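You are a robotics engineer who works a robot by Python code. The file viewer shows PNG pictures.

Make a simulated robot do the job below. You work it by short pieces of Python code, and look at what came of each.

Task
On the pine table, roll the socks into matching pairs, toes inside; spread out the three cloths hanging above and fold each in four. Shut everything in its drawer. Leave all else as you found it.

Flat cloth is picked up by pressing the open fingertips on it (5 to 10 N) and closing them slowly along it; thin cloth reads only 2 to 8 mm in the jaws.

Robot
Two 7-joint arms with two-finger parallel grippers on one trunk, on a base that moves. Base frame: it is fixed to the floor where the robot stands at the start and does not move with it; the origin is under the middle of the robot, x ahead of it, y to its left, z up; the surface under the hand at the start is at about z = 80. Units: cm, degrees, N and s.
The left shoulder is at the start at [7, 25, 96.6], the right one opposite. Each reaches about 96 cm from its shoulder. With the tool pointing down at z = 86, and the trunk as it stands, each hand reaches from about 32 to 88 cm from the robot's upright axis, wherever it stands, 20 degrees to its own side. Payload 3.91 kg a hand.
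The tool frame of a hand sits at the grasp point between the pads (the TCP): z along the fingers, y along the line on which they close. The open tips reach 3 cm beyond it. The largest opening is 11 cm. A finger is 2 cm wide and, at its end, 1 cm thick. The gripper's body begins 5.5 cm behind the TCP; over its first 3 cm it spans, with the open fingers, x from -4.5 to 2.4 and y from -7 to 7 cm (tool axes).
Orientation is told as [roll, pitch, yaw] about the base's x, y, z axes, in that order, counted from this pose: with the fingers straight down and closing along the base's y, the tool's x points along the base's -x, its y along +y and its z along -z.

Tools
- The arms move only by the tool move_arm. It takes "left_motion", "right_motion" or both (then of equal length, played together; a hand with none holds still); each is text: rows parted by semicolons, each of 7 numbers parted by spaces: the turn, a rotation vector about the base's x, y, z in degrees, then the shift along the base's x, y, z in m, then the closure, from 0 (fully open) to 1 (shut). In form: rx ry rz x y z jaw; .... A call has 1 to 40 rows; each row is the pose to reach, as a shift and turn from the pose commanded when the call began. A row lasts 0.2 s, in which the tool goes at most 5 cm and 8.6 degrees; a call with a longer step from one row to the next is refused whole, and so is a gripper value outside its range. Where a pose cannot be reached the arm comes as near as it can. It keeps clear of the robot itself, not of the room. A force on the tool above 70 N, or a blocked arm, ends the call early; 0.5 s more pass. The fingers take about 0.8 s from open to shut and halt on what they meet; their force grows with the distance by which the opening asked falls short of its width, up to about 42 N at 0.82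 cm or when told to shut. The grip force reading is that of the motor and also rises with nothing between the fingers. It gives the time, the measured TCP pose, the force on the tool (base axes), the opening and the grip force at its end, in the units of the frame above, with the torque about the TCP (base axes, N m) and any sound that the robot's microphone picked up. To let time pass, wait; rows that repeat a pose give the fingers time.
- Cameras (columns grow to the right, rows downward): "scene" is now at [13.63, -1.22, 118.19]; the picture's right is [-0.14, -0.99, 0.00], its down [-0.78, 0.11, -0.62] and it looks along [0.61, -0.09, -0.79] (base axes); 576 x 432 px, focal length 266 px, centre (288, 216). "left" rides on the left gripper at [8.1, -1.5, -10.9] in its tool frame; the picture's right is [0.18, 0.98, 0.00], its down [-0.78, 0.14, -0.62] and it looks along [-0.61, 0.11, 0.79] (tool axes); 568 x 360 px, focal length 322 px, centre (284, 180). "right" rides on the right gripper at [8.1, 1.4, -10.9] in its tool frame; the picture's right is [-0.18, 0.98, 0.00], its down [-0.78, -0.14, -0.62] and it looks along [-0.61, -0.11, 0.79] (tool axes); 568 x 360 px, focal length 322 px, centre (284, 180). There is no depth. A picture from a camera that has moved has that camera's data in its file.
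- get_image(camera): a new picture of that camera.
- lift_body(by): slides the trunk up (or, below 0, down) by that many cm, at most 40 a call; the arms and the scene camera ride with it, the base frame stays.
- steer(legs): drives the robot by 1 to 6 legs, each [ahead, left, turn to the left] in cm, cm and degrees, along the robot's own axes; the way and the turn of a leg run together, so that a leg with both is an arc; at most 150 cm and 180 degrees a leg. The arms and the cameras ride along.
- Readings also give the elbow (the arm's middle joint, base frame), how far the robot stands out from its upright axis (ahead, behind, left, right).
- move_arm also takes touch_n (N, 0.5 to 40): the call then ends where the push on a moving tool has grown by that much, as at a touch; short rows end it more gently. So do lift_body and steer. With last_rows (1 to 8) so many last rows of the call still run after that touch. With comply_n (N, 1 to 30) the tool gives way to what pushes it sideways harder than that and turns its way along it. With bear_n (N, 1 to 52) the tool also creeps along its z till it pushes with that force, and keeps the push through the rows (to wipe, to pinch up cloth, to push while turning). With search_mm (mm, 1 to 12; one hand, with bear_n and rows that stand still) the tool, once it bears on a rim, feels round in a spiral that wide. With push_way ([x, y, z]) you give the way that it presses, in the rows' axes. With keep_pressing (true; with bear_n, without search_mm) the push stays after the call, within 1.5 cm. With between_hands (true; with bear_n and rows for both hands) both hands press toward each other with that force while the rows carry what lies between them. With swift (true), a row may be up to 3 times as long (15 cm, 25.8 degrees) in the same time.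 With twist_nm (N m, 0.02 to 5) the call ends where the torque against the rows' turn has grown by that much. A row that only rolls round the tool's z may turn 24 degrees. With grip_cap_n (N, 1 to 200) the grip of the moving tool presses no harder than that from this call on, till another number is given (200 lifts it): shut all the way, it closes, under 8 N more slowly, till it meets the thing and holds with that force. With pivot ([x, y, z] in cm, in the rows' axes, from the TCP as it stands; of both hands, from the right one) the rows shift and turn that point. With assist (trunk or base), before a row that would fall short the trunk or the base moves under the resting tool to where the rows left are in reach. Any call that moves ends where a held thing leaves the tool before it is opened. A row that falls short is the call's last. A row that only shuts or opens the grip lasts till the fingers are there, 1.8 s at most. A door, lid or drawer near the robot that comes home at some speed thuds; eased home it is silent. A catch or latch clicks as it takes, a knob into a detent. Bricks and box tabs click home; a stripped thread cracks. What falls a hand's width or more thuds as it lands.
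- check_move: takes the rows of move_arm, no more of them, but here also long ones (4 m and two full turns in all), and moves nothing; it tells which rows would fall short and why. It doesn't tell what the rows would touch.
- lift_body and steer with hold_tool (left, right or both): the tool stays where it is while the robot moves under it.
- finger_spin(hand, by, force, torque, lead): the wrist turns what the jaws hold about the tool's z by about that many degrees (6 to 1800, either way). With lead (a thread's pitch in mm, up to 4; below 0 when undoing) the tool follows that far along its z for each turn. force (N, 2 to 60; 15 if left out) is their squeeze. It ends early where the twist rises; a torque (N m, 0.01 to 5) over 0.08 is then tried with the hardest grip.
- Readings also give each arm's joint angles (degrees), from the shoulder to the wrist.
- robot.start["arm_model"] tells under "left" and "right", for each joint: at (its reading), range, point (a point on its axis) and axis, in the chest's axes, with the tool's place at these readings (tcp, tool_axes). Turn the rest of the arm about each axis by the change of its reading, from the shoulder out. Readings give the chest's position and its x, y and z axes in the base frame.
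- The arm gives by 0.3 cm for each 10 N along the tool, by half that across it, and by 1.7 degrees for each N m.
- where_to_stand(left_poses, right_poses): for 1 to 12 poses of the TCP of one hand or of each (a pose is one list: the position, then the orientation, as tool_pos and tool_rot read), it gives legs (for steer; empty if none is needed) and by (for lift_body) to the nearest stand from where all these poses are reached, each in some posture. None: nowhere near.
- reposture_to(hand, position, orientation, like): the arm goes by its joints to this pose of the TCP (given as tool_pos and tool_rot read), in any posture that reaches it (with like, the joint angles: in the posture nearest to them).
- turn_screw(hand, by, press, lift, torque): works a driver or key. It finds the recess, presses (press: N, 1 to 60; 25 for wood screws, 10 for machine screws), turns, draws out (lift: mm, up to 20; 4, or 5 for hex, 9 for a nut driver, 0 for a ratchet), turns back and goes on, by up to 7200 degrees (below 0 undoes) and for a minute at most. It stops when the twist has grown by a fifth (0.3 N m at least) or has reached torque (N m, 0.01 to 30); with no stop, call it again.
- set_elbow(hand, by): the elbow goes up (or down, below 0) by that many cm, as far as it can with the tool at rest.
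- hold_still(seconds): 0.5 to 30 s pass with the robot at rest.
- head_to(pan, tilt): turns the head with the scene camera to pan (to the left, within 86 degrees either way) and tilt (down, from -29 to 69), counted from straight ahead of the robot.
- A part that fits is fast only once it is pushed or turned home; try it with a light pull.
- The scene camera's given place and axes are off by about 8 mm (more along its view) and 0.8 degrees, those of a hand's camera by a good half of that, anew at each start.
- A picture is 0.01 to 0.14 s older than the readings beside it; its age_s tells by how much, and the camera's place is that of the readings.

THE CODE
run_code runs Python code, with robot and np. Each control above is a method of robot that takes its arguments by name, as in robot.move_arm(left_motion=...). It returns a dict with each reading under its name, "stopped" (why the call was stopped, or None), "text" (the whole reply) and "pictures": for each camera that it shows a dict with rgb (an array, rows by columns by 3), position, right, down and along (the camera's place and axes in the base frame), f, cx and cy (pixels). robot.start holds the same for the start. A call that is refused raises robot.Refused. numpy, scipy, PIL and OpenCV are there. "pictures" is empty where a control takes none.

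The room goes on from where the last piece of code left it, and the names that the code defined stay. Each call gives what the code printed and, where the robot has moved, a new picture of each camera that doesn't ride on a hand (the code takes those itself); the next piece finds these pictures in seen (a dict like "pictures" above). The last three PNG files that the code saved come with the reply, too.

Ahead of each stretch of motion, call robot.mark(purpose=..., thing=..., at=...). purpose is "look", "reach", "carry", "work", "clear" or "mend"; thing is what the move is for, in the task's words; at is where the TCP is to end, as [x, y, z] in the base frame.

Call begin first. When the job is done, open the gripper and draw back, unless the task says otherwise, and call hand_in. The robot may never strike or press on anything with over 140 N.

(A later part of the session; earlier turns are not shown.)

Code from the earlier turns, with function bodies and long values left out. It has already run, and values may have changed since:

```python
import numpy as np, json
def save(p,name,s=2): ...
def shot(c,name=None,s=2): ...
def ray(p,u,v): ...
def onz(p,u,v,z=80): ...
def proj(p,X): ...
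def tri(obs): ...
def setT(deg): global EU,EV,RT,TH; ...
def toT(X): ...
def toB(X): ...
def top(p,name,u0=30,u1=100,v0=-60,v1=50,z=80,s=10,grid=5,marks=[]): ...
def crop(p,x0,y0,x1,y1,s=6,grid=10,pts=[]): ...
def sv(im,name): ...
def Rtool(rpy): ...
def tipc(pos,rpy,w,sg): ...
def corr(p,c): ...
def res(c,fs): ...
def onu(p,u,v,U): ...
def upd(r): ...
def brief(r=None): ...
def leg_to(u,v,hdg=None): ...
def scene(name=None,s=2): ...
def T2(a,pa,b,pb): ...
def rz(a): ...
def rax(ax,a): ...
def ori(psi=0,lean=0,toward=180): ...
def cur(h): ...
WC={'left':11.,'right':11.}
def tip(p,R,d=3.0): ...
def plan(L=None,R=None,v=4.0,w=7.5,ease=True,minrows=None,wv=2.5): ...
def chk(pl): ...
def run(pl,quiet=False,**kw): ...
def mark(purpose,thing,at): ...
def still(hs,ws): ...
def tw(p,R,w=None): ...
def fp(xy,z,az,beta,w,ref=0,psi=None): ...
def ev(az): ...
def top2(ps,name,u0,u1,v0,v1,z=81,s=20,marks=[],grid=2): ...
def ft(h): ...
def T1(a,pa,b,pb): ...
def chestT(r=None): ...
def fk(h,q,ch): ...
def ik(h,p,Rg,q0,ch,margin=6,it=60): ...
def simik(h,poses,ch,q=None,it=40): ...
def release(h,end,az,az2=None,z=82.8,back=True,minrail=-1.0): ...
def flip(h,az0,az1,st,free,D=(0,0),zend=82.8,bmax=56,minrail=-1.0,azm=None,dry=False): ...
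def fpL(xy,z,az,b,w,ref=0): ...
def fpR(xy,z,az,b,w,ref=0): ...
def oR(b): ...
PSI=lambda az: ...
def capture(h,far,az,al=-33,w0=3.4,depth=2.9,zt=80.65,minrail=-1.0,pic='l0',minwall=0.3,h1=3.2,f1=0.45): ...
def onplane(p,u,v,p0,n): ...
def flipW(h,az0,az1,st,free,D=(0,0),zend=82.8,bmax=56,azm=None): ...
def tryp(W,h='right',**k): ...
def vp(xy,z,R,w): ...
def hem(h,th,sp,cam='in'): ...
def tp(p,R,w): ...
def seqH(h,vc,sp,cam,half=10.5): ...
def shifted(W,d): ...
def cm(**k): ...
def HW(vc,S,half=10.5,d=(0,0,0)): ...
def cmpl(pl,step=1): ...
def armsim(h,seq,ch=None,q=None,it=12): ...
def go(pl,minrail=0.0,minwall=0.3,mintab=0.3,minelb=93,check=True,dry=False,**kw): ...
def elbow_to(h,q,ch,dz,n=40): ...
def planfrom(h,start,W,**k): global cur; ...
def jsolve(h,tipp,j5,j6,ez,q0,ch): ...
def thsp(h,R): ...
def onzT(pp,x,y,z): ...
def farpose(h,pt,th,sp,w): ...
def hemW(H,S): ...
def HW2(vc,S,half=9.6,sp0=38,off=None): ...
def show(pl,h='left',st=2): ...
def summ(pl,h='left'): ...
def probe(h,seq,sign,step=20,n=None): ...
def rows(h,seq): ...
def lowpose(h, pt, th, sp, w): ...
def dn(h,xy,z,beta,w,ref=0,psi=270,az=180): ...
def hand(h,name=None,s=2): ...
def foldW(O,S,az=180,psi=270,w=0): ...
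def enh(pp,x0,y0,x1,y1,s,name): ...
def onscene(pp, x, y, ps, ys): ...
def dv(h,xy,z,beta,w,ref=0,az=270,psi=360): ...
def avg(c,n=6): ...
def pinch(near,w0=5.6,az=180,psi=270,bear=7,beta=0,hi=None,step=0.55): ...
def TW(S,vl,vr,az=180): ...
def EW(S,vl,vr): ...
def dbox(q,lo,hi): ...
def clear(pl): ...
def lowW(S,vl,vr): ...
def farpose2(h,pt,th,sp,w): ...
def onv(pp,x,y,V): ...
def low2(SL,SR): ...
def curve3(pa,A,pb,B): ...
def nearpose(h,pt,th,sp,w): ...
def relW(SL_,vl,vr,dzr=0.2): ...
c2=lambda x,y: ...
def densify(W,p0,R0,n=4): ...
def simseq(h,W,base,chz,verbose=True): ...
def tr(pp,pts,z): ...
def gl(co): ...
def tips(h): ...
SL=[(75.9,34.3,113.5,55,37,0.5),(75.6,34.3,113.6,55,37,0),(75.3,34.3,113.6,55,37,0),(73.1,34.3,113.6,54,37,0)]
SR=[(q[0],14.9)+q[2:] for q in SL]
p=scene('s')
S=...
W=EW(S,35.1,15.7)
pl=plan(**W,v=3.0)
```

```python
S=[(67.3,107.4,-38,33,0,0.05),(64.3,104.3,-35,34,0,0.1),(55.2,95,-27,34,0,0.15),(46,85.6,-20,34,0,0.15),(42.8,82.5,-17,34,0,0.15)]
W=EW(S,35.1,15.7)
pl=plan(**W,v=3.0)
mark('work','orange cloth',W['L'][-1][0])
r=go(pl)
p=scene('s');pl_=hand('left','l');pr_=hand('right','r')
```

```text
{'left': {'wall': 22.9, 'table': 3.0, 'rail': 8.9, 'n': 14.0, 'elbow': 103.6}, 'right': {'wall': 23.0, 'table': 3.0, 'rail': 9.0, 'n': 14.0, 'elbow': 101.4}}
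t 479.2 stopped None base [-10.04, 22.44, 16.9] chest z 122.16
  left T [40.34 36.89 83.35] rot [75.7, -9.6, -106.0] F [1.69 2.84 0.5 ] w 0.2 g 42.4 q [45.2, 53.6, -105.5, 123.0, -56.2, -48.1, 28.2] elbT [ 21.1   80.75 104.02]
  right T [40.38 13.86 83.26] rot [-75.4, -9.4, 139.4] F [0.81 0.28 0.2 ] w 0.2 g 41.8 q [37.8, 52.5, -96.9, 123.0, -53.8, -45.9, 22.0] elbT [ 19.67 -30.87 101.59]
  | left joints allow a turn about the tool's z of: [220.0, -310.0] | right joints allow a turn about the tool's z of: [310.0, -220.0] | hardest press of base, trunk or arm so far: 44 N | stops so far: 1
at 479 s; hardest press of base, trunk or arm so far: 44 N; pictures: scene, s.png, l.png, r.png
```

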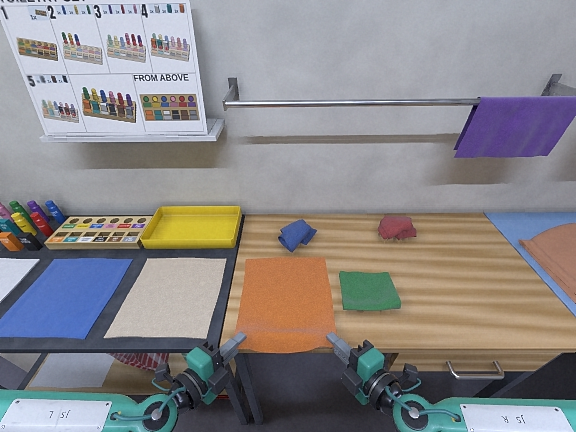

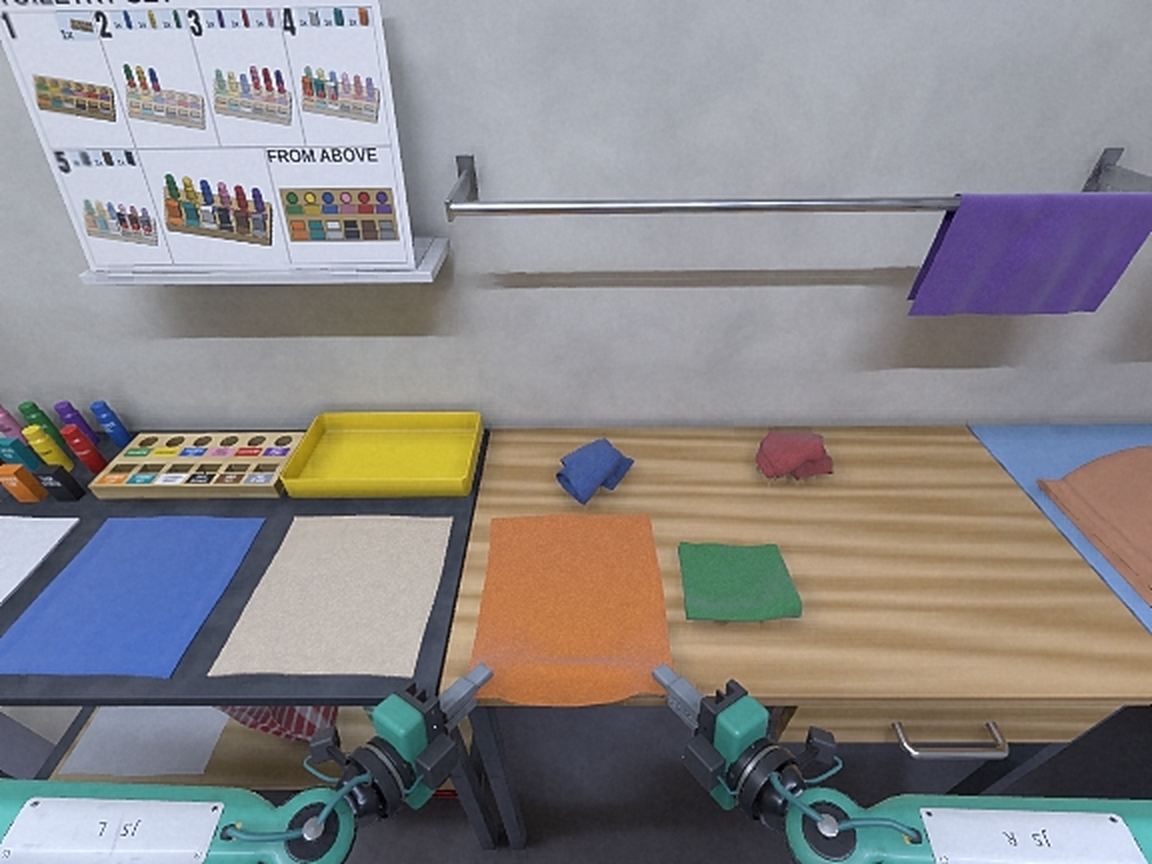

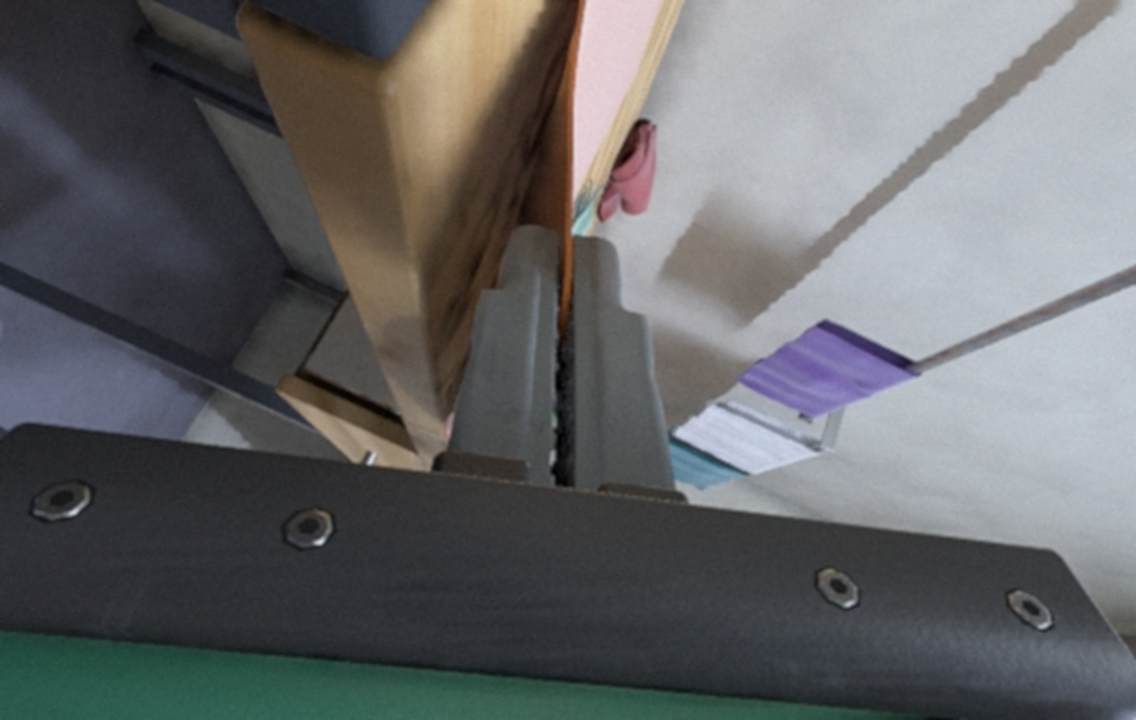

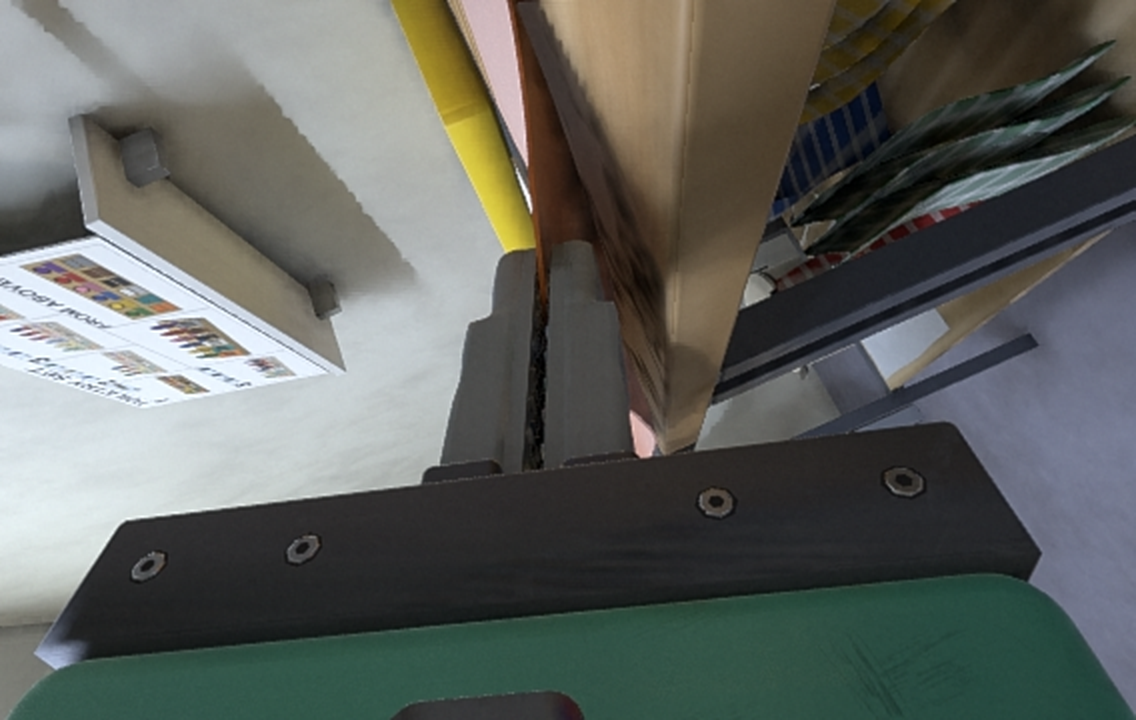

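```python
print(onzT(p,492,519,80.2),onzT(p,570,515,80.2),onzT(p,650,514,80.2))
print('near',onzT(p,570,704,80.3),onzT(p,500,698,82.5),onzT(p,645,695,82.5))
print('edge',onzT(p,450,697,80),onzT(p,760,697,80), onv(pl_,392,92,40.7))
sv(crop(p,220,315,360,365,s=9),'c')
```

```text
[68.45 37.98 80.2 ] [69.2  25.73 80.2 ] [69.34 13.09 80.2 ]
near [40.25 25.4  80.3 ] [39.98 33.27 82.5 ] [40.28 16.87 82.5 ]
edge [41.2  39.56 80.  ] [41.14  3.14 80.  ] [41.67 40.7  79.25]
at 479 s; hardest press of base, trunk or arm so far: 44 N; pictures: c.png
```

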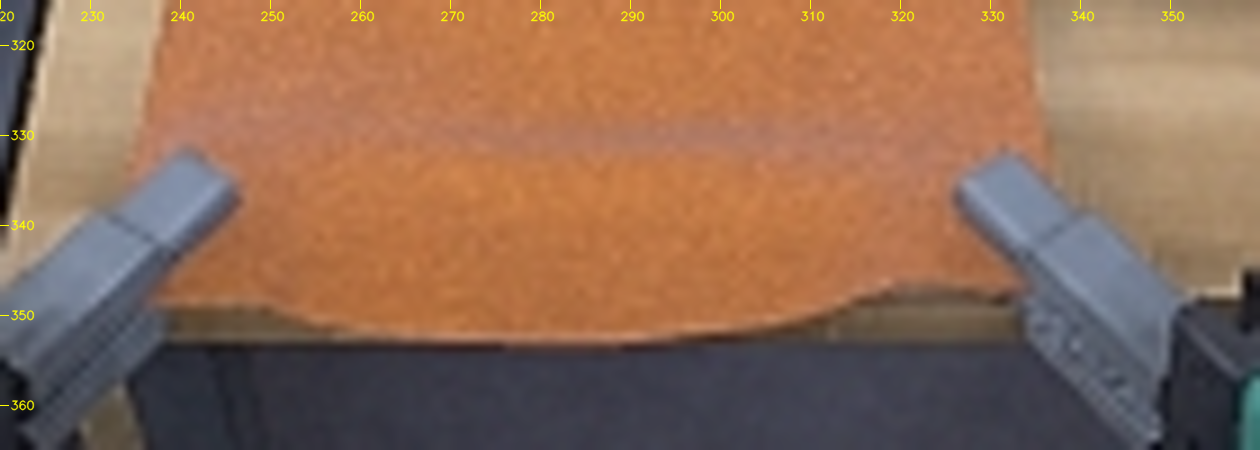

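```python
S=[(41.7,81.75,-10,34,0,0)]
W1=EW(S,35.25,15.55)
pl=plan(**W1,v=2,w=5)
r=go(pl,quiet=True)
S=[(41.5,81.6,-9,34,2.0,0),(40.0,81.1,-7,33,2.8,0),(39.9,77.4,-5,32,4.6,0)]
W=lowW(S,35.25,15.55)
pl=plan(**W,v=2,w=5,minrows=[1.5,1,1.5])
mark('clear','orange cloth',W['L'][-1][0])
r=go(pl)
p=scene('s');pl_=hand('left','l');pr_=hand('right','r')
```

```text
{'left': {'wall': 51.7, 'table': 4.0, 'rail': 42.4, 'n': 3.0, 'elbow': 102.3}, 'right': {'wall': 51.7, 'table': 4.0, 'rail': 42.4, 'n': 3.0, 'elbow': 100.0}}
{'left': {'wall': 53.0, 'table': 4.5, 'rail': 44.0, 'n': 5.0, 'elbow': 99.9}, 'right': {'wall': 53.0, 'table': 4.5, 'rail': 44.0, 'n': 5.0, 'elbow': 97.9}}
t 482.2 stopped stopped in row 5 (left hand): the force on the tool passed its limit at 72 N (the readings are from after the stop); the commanded pose is now the measured one base [-10.05, 22.43, 16.8] chest z 122.09
  left T [38.21 36.81 82.81] rot [91.0, -0.7, -104.8] F [-0.99  4.37  5.6 ] w 3.73 g 0.2 q [36.2, 50.4, -104.0, 117.1, -79.8, -59.6, 31.3] elbT [ 19.07  79.26 100.01]
  right T [37.49 14.   80.34] rot [-85.5, -2.6, 138.8] F [1.13 0.29 0.3 ] w 4.6 g 0.0 q [30.2, 49.1, -98.1, 116.4, -75.6, -54.2, 28.0] elbT [ 17.63 -29.31  97.99]
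  | left joints allow a turn about the tool's z of: [210.0, -140.0] | right joints allow a turn about the tool's z of: [140.0, -210.0] | hardest press of base, trunk or arm so far: 44 N | stops so far: 2, the hardest at 72 N | stopped in row 5 (left hand): the force on the tool passed its limit at 72 N (the readings are from after the stop); the commanded pose is now the measured one
at 482 s; hardest force stop 72 N; hardest press of base, trunk or arm so far: 44 N; pictures: scene, s.png, l.png, r.png
```

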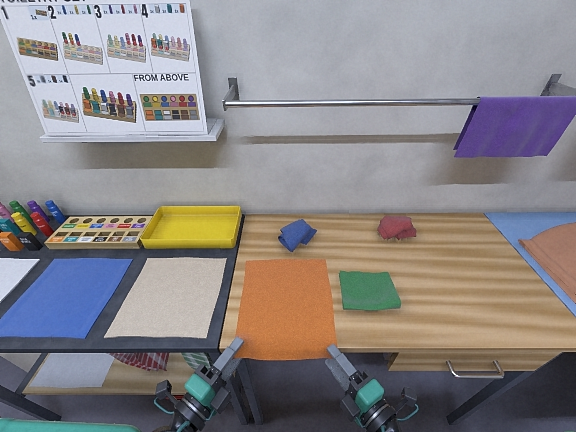

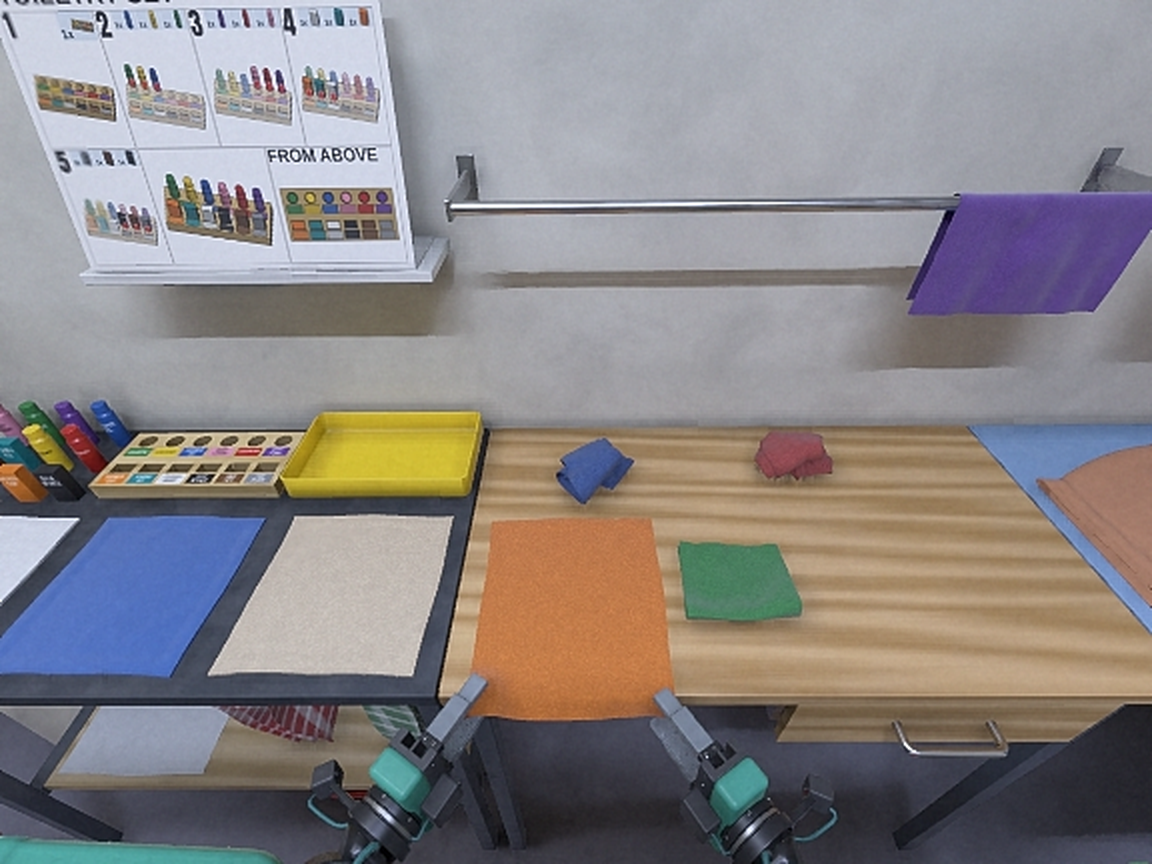

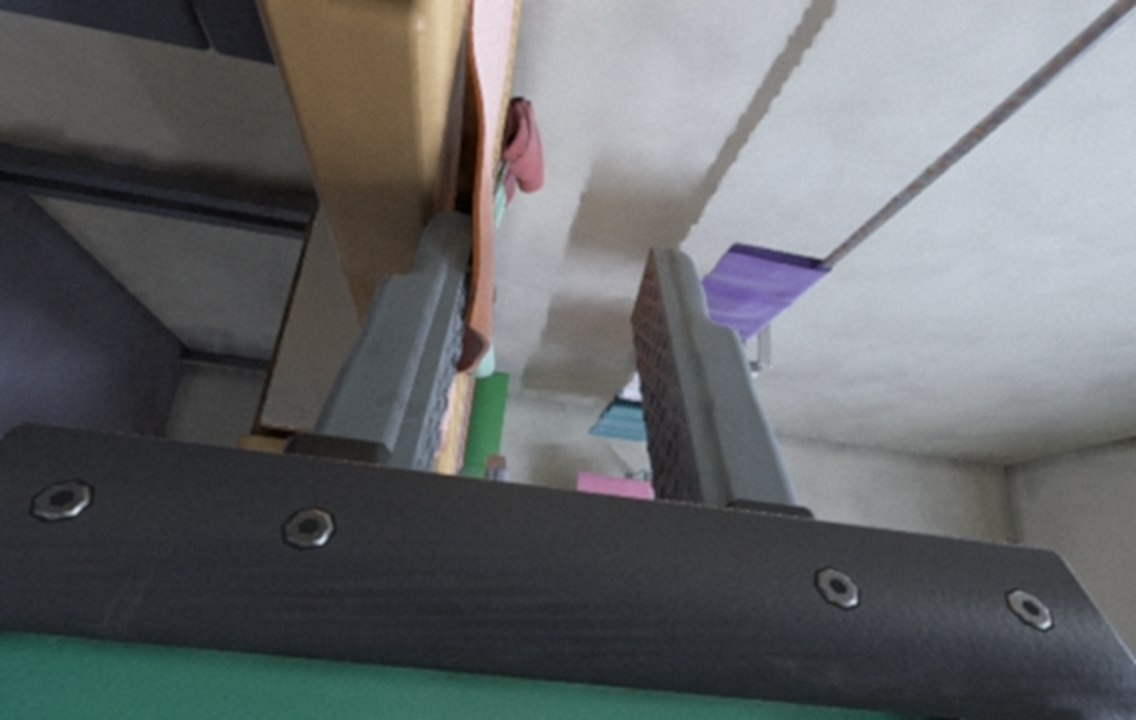

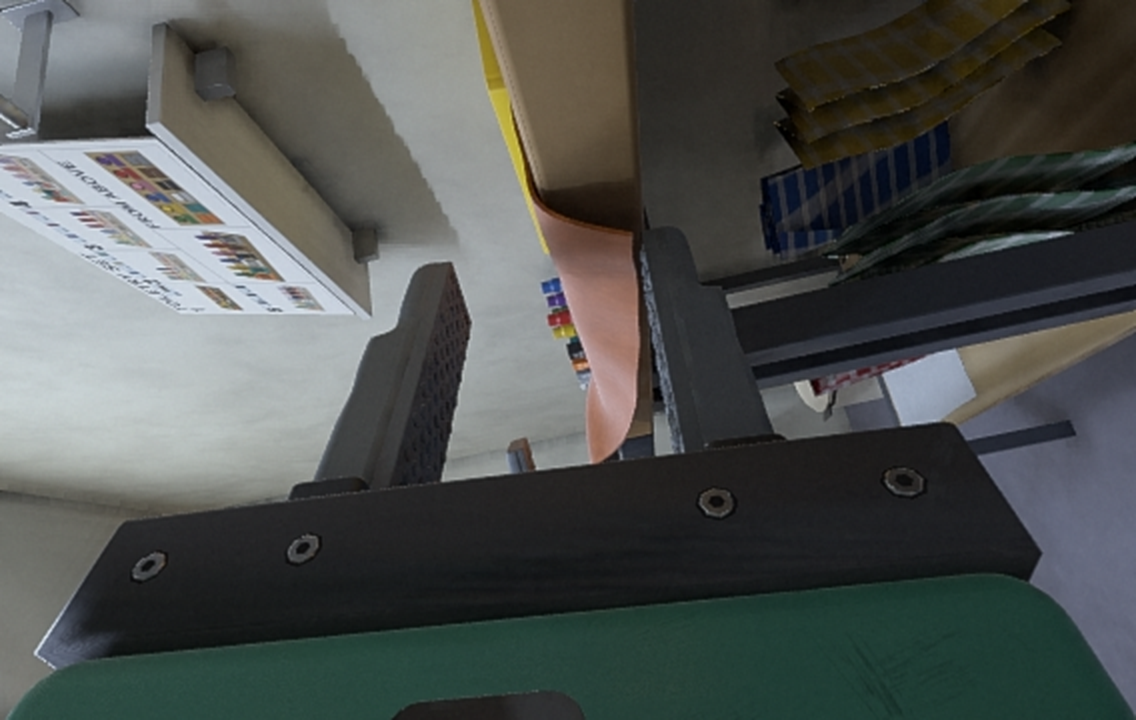

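```python
WC['left']=3.73
print(tips('left'));print(tips('right'))
print('R corner',onv(pr_,635,232,12.9),'R bend',onv(pr_,537,198,12.9),'finger',onv(pr_,643,235,14.7))
print('L corner',onv(pl_,470,325,38),onv(pl_,488,342,38))
print('far',onzT(p,492,522,80.2),onzT(p,570,519,80.2),onzT(p,651,519,80.2),'near',onzT(p,570,720,78.5),onzT(p,650,716,78.3),onzT(p,480,716,80.5))
# table front face as seen by each hand camera
for pp,pts in((pr_,[(487,0),(510,100),(530,185)]),(pl_,[(420,20),(425,120),(430,200)])):
    print([onzT(pp,x,y,79.9) for x,y in pts],[np.round(onu(pp,x/2,y/2,41.0),1) for x,y in pts])
sv(np.hstack([crop(pl_,170,60,300,240,s=5),crop(pr_,240,60,370,240,s=5)]),'c')
```

```text
[array([41.27, 36.13, 84.71]), array([41.31, 36.06, 80.99]), array([40.23, 34.43, 84.74]), array([40.26, 34.36, 81.01])]
[array([40.34, 14.74, 77.77]), array([40.76, 14.76, 82.35]), array([39.28, 16.43, 77.86]), array([39.7 , 16.45, 82.44])]
R corner [39.25 12.9  78.07] R bend [40.62 12.9  79.88] finger [40.18 14.7  77.71]
L corner [37.84 38.   80.99] [37.55 38.   81.37]
far [67.75 37.88 80.2 ] [68.29 25.7  80.2 ] [68.22 13.03 80.2 ] near [39.12 25.41 78.5 ] [39.63 16.03 78.3 ] [38.77 35.61 80.5 ]
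[array([43.23, 10.14, 79.9 ]), array([41.42, 10.82, 79.9 ]), array([39.99, 11.55, 79.9 ])] [array([41. ,  8.3, 79.8]), array([41. , 10.4, 79.9]), array([41. , 12.9, 80. ])]
[array([39.7 , 43.06, 79.9 ]), array([39.81, 41.09, 79.9 ]), array([40.05, 38.53, 79.9 ])] [array([41. , 41.8, 79.7]), array([41. , 39.6, 79.7]), array([41. , 37. , 79.7])]
at 482 s; hardest press of base, trunk or arm so far: 44 N; pictures: c.png
```

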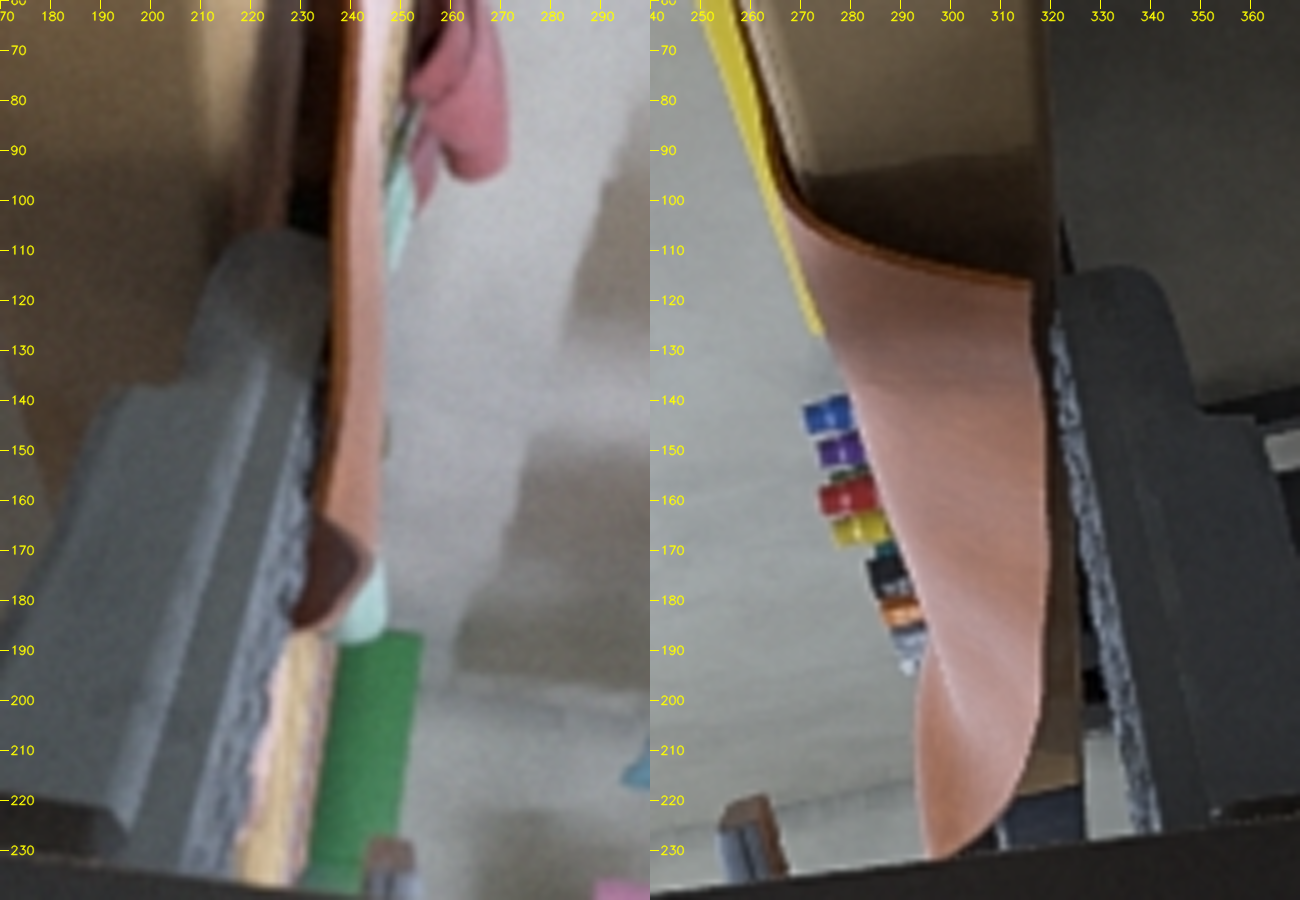

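```python
a=farpose2('left',(39.85,35.25,81.1),-4,32,3.8)
mark('mend','orange cloth',a[0])
r=go(plan(L=[a],v=2))
b=farpose2('left',(39.9,35.25,76.7),-5,32,5.2)
mark('clear','orange cloth',b[0])
r=go(plan(L=[b],v=2.2))
p=scene('s');pl_=hand('left','l');pr_=hand('right','r')
```

```text
{'left': {'wall': 55.4, 'table': 6.1, 'rail': 46.3, 'n': 2.0, 'elbow': 100.5}}
t 483.1 stopped None base [-10.03, 22.44, 16.8] chest z 122.13
  left T [37.48 36.89 83.14] rot [86.3, -2.9, -105.6] F [1.17 3.2  0.1 ] w 3.77 g 0.1 q [36.8, 52.2, -104.1, 120.6, -74.2, -56.5, 29.1] elbT [ 18.81  80.08 101.  ]
  right T [37.48 13.99 80.34] rot [-85.5, -2.6, 138.8] F [ 1.08 -0.22  0.2 ] w 4.6 g 0.0 q [30.1, 49.1, -98.2, 116.4, -75.7, -54.3, 28.0] elbT [ 17.61 -29.3   98.08]
  | left joints allow a turn about the tool's z of: [210.0, -140.0] | hardest press of base, trunk or arm so far: 44 N | stops so far: 2, the hardest at 72 N
{'left': {'wall': 55.4, 'table': 6.4, 'rail': 46.6, 'n': 3.0, 'elbow': 99.5}}
t 484.1 stopped None base [-10.04, 22.44, 16.9] chest z 122.32
  left T [37.55 36.83 79.49] rot [85.7, -2.1, -104.9] F [1.36 3.14 0.6 ] w 5.17 g 0.0 q [35.4, 49.3, -105.3, 114.6, -76.6, -58.0, 31.9] elbT [19.03 78.75 99.6 ]
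  right T [37.48 14.   80.32] rot [-85.5, -2.6, 138.8] F [ 0.73 -0.01  0.  ] w 4.6 g 0.1 q [30.0, 49.0, -98.2, 116.0, -75.9, -54.3, 28.3] elbT [ 17.66 -29.19  98.2 ]
  | left joints allow a turn about the tool's z of: [210.0, -140.0] | hardest press of base, trunk or arm so far: 44 N | stops so far: 2, the hardest at 72 N
at 484 s; hardest press of base, trunk or arm so far: 44 N; pictures: scene, s.png, l.png, r.png
```

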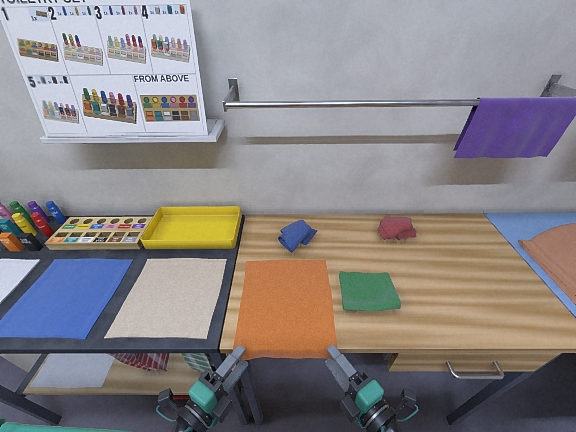

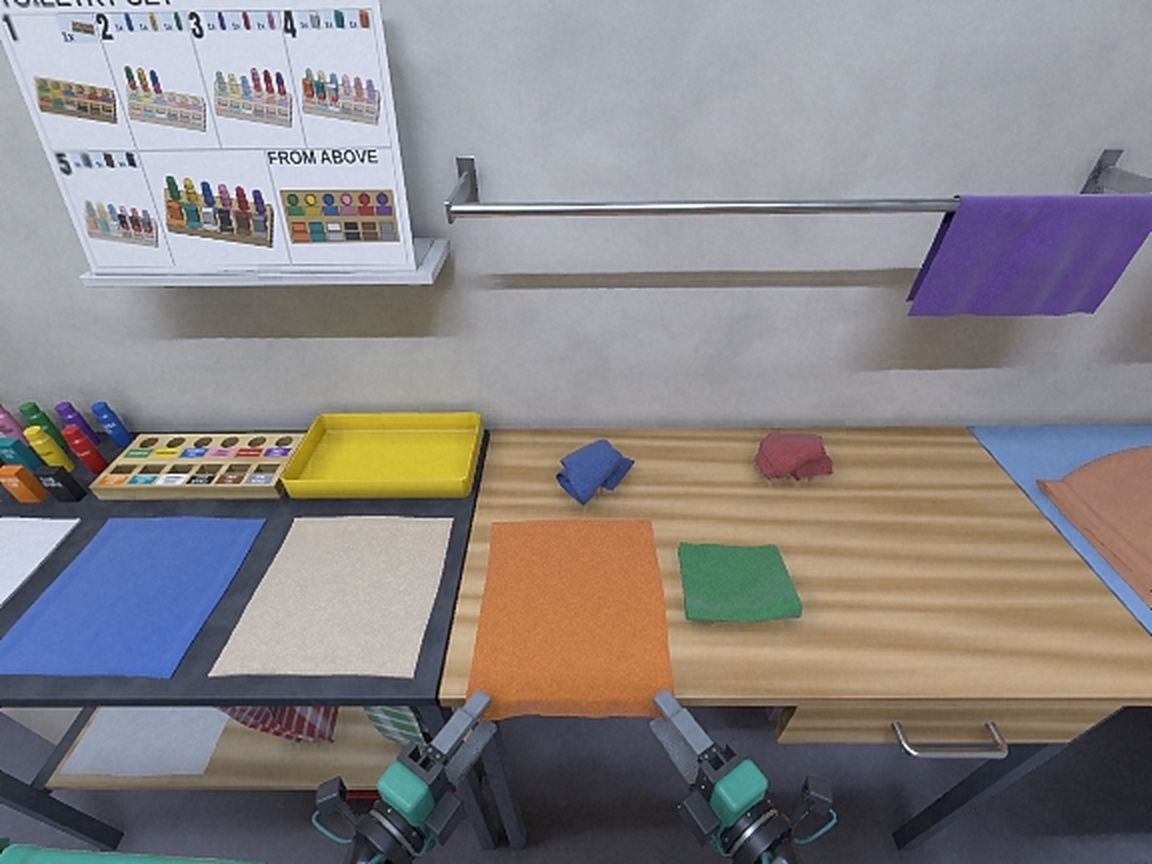

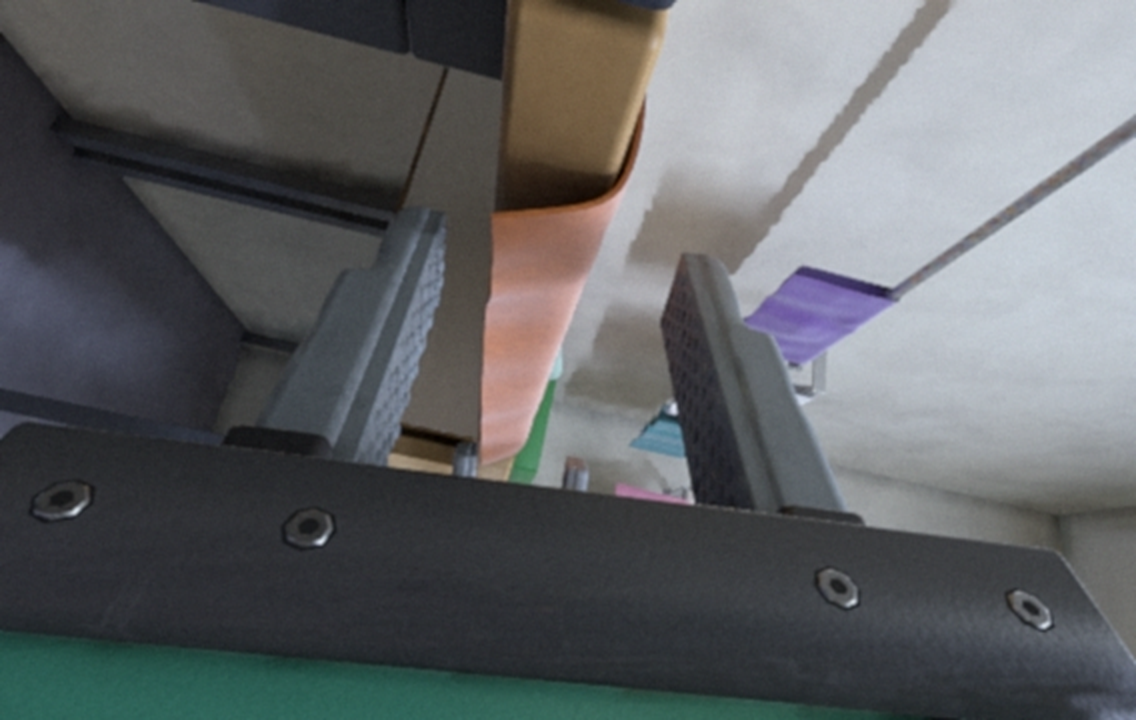

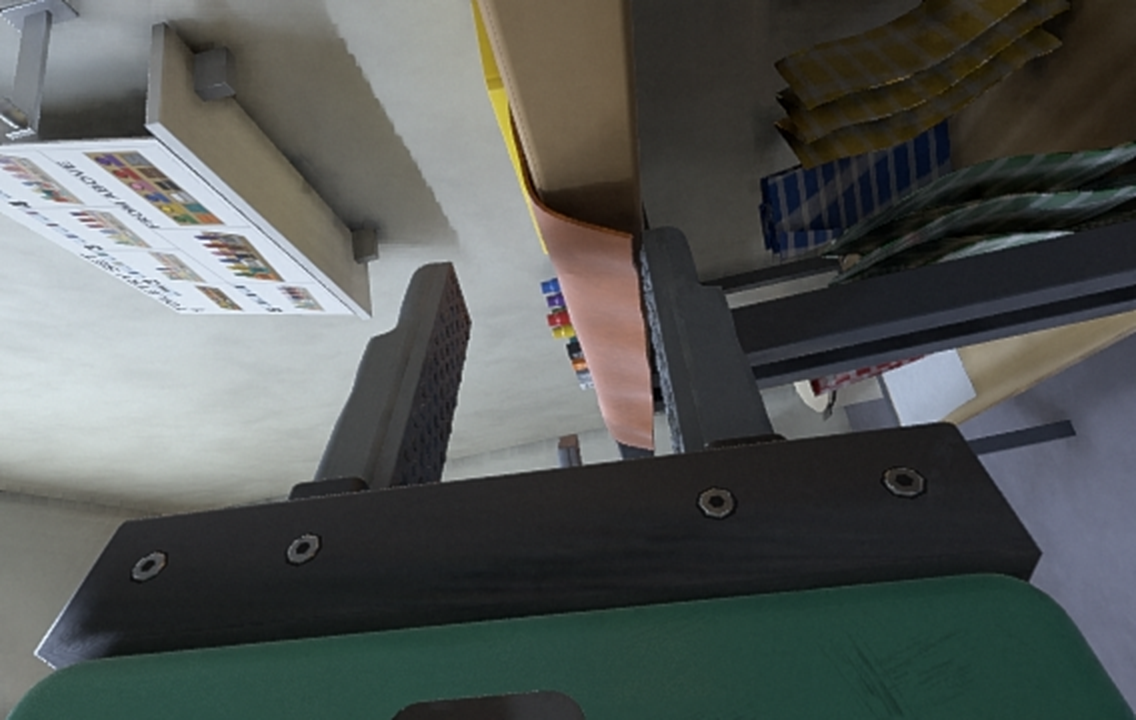

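```python
print(onzT(p,468,700,80),onzT(p,474,660,80.2),onzT(p,672,690,80.2))
print('L corner',onv(pl_,494,213,38.3),'bend',onv(pl_,622,185,38.3),'hem@35.5',onv(pl_,491,270,35.5),'finger',onv(pl_,445,213,36.1))
print('L table face', [np.round(onu(pl_,x/2,y/2,41.0),1) for x,y in[(510,5),(503,150),(665,35),(630,150)]])
print(tips('left'))
print('R corner',onv(pr_,632,234,12.9))
```

```text
[40.91 37.42 80.  ] [45.66 37.4  80.2 ] [41.94 13.33 80.2 ]
L corner [39.36 38.3  77.69] bend [40.73 38.3  80.11] hem@35.5 [39.54 35.5  77.71] finger [40.43 36.1  76.39]
L table face [array([41. , 41.7, 77.4]), array([41. , 38.1, 77.5]), array([41. , 41.9, 79.9]), array([41. , 39.1, 80. ])]
[array([40.83, 36.09, 81.82]), array([40.4 , 36.13, 76.64]), array([39.78, 34.39, 81.89]), array([39.35, 34.43, 76.71])]
R corner [39.22 12.9  78.11]
at 484 s; hardest press of base, trunk or arm so far: 44 N; pictures: none, as the robot has not moved
```

```python
SL=[(40.1,35.1,77.4,-5,32,4.8),(39.9,35.1,78.7,-5,32,3.8),(40.05,35.1,80.1,-5,32,2.6)]
SR=[(40.05,15.6,78.1,-5,32,4.3),(39.9,15.6,79.0,-5,32,3.6),(40.1,15.6,80.2,-5,32,2.6)]
W=low2(SL,SR);pl=plan(**W,v=1.2)
mark('reach','orange cloth',W['L'][-1][0])
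r=go(pl)
pl_=hand('left','l');pr_=hand('right','r')
```

```text
{'left': {'wall': 55.2, 'table': 6.2, 'rail': 46.7, 'n': 3.0, 'elbow': 99.8}, 'right': {'wall': 55.3, 'table': 6.3, 'rail': 46.6, 'n': 3.0, 'elbow': 98.2}}
t 486.1 stopped None base [-10.04, 22.44, 16.9] chest z 122.32
  left T [37.67 36.7  81.59] rot [85.5, -2.8, -105.3] F [ 0.94  3.48 -0.2 ] w 2.58 g 0.0 q [36.3, 50.8, -104.4, 118.1, -74.5, -56.6, 30.1] elbT [ 18.95  79.51 100.5 ]
  right T [37.64 14.09 81.7 ] rot [-85.6, -2.5, 138.8] F [0.47 0.17 0.5 ] w 2.6 g 0.1 q [30.4, 49.7, -97.5, 118.1, -74.5, -54.0, 26.4] elbT [ 17.66 -29.51  98.61]
  | left joints allow a turn about the tool's z of: [210.0, -140.0] | right joints allow a turn about the tool's z of: [150.0, -210.0] | hardest press of base, trunk or arm so far: 44 N | stops so far: 2, the hardest at 72 N
at 486 s; hardest press of base, trunk or arm so far: 44 N; pictures: scene, l.png, r.png
```

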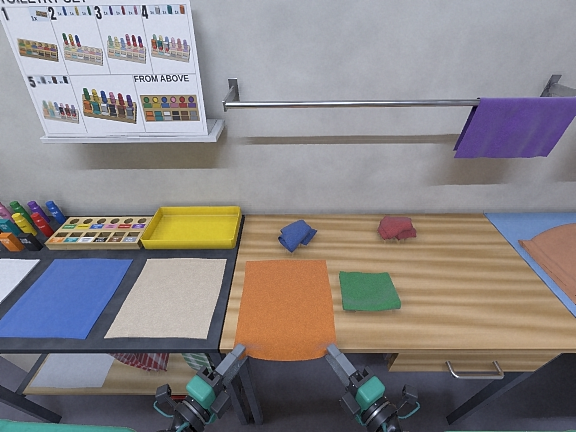

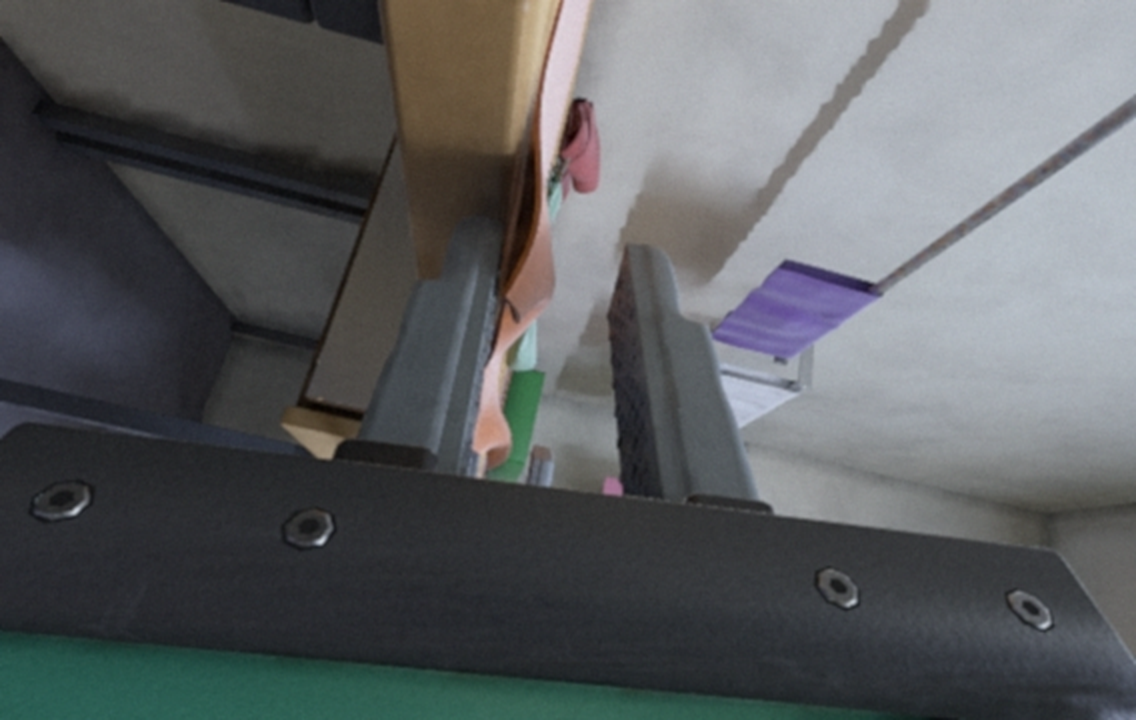

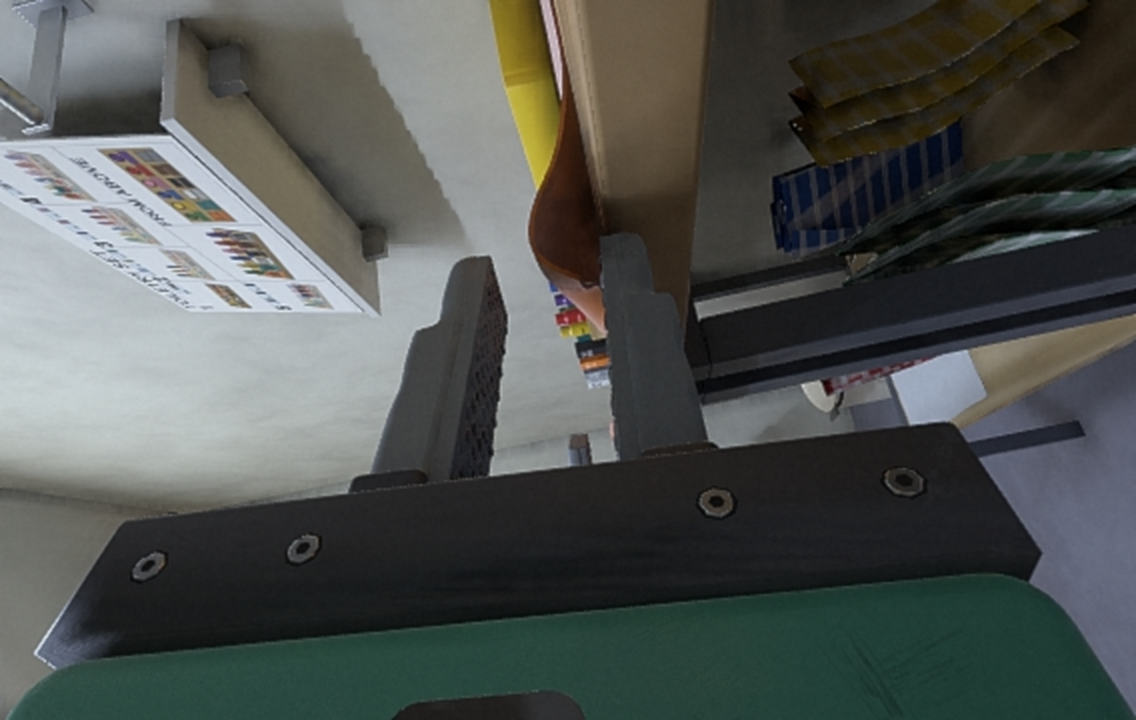

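```python
S=[(39.95,80.4,-5,32,1.0,0),(39.9,80.65,-6,32,0,0),(39.8,80.9,-6,32,0,0)]
W=lowW(S,35.1,15.6);pl=plan(**W,v=1.2,minrows=[1,1,1])
r=go(pl)
pl_=hand('left','l');pr_=hand('right','r');p=scene()
sv(crop(p,220,320,360,375,s=9),'c')
```

```text
{'left': {'wall': 55.4, 'table': 6.5, 'rail': 46.9, 'n': 4.0, 'elbow': 100.2}, 'right': {'wall': 55.4, 'table': 6.5, 'rail': 46.9, 'n': 4.0, 'elbow': 98.4}}
t 487.2 stopped None base [-10.04, 22.44, 16.9] chest z 122.33
  left T [37.32 36.68 81.24] rot [85.2, -3.0, -105.3] F [1.93 3.29 0.4 ] w 0.2 g 41.8 q [35.7, 50.7, -104.4, 117.9, -74.8, -56.7, 30.2] elbT [ 18.81  79.44 100.3 ]
  right T [37.28 14.01 81.19] rot [-85.3, -3.1, 138.6] F [ 0.57 -0.17 -0.2 ] w 0.17 g 42.1 q [29.7, 49.6, -97.5, 117.8, -74.7, -54.2, 27.0] elbT [ 17.37 -29.44  98.39]
  | left joints allow a turn about the tool's z of: [210.0, -140.0] | right joints allow a turn about the tool's z of: [150.0, -210.0] | hardest press of base, trunk or arm so far: 44 N | stops so far: 2, the hardest at 72 N
at 487 s; hardest press of base, trunk or arm so far: 44 N; pictures: scene, l.png, r.png, c.png
```

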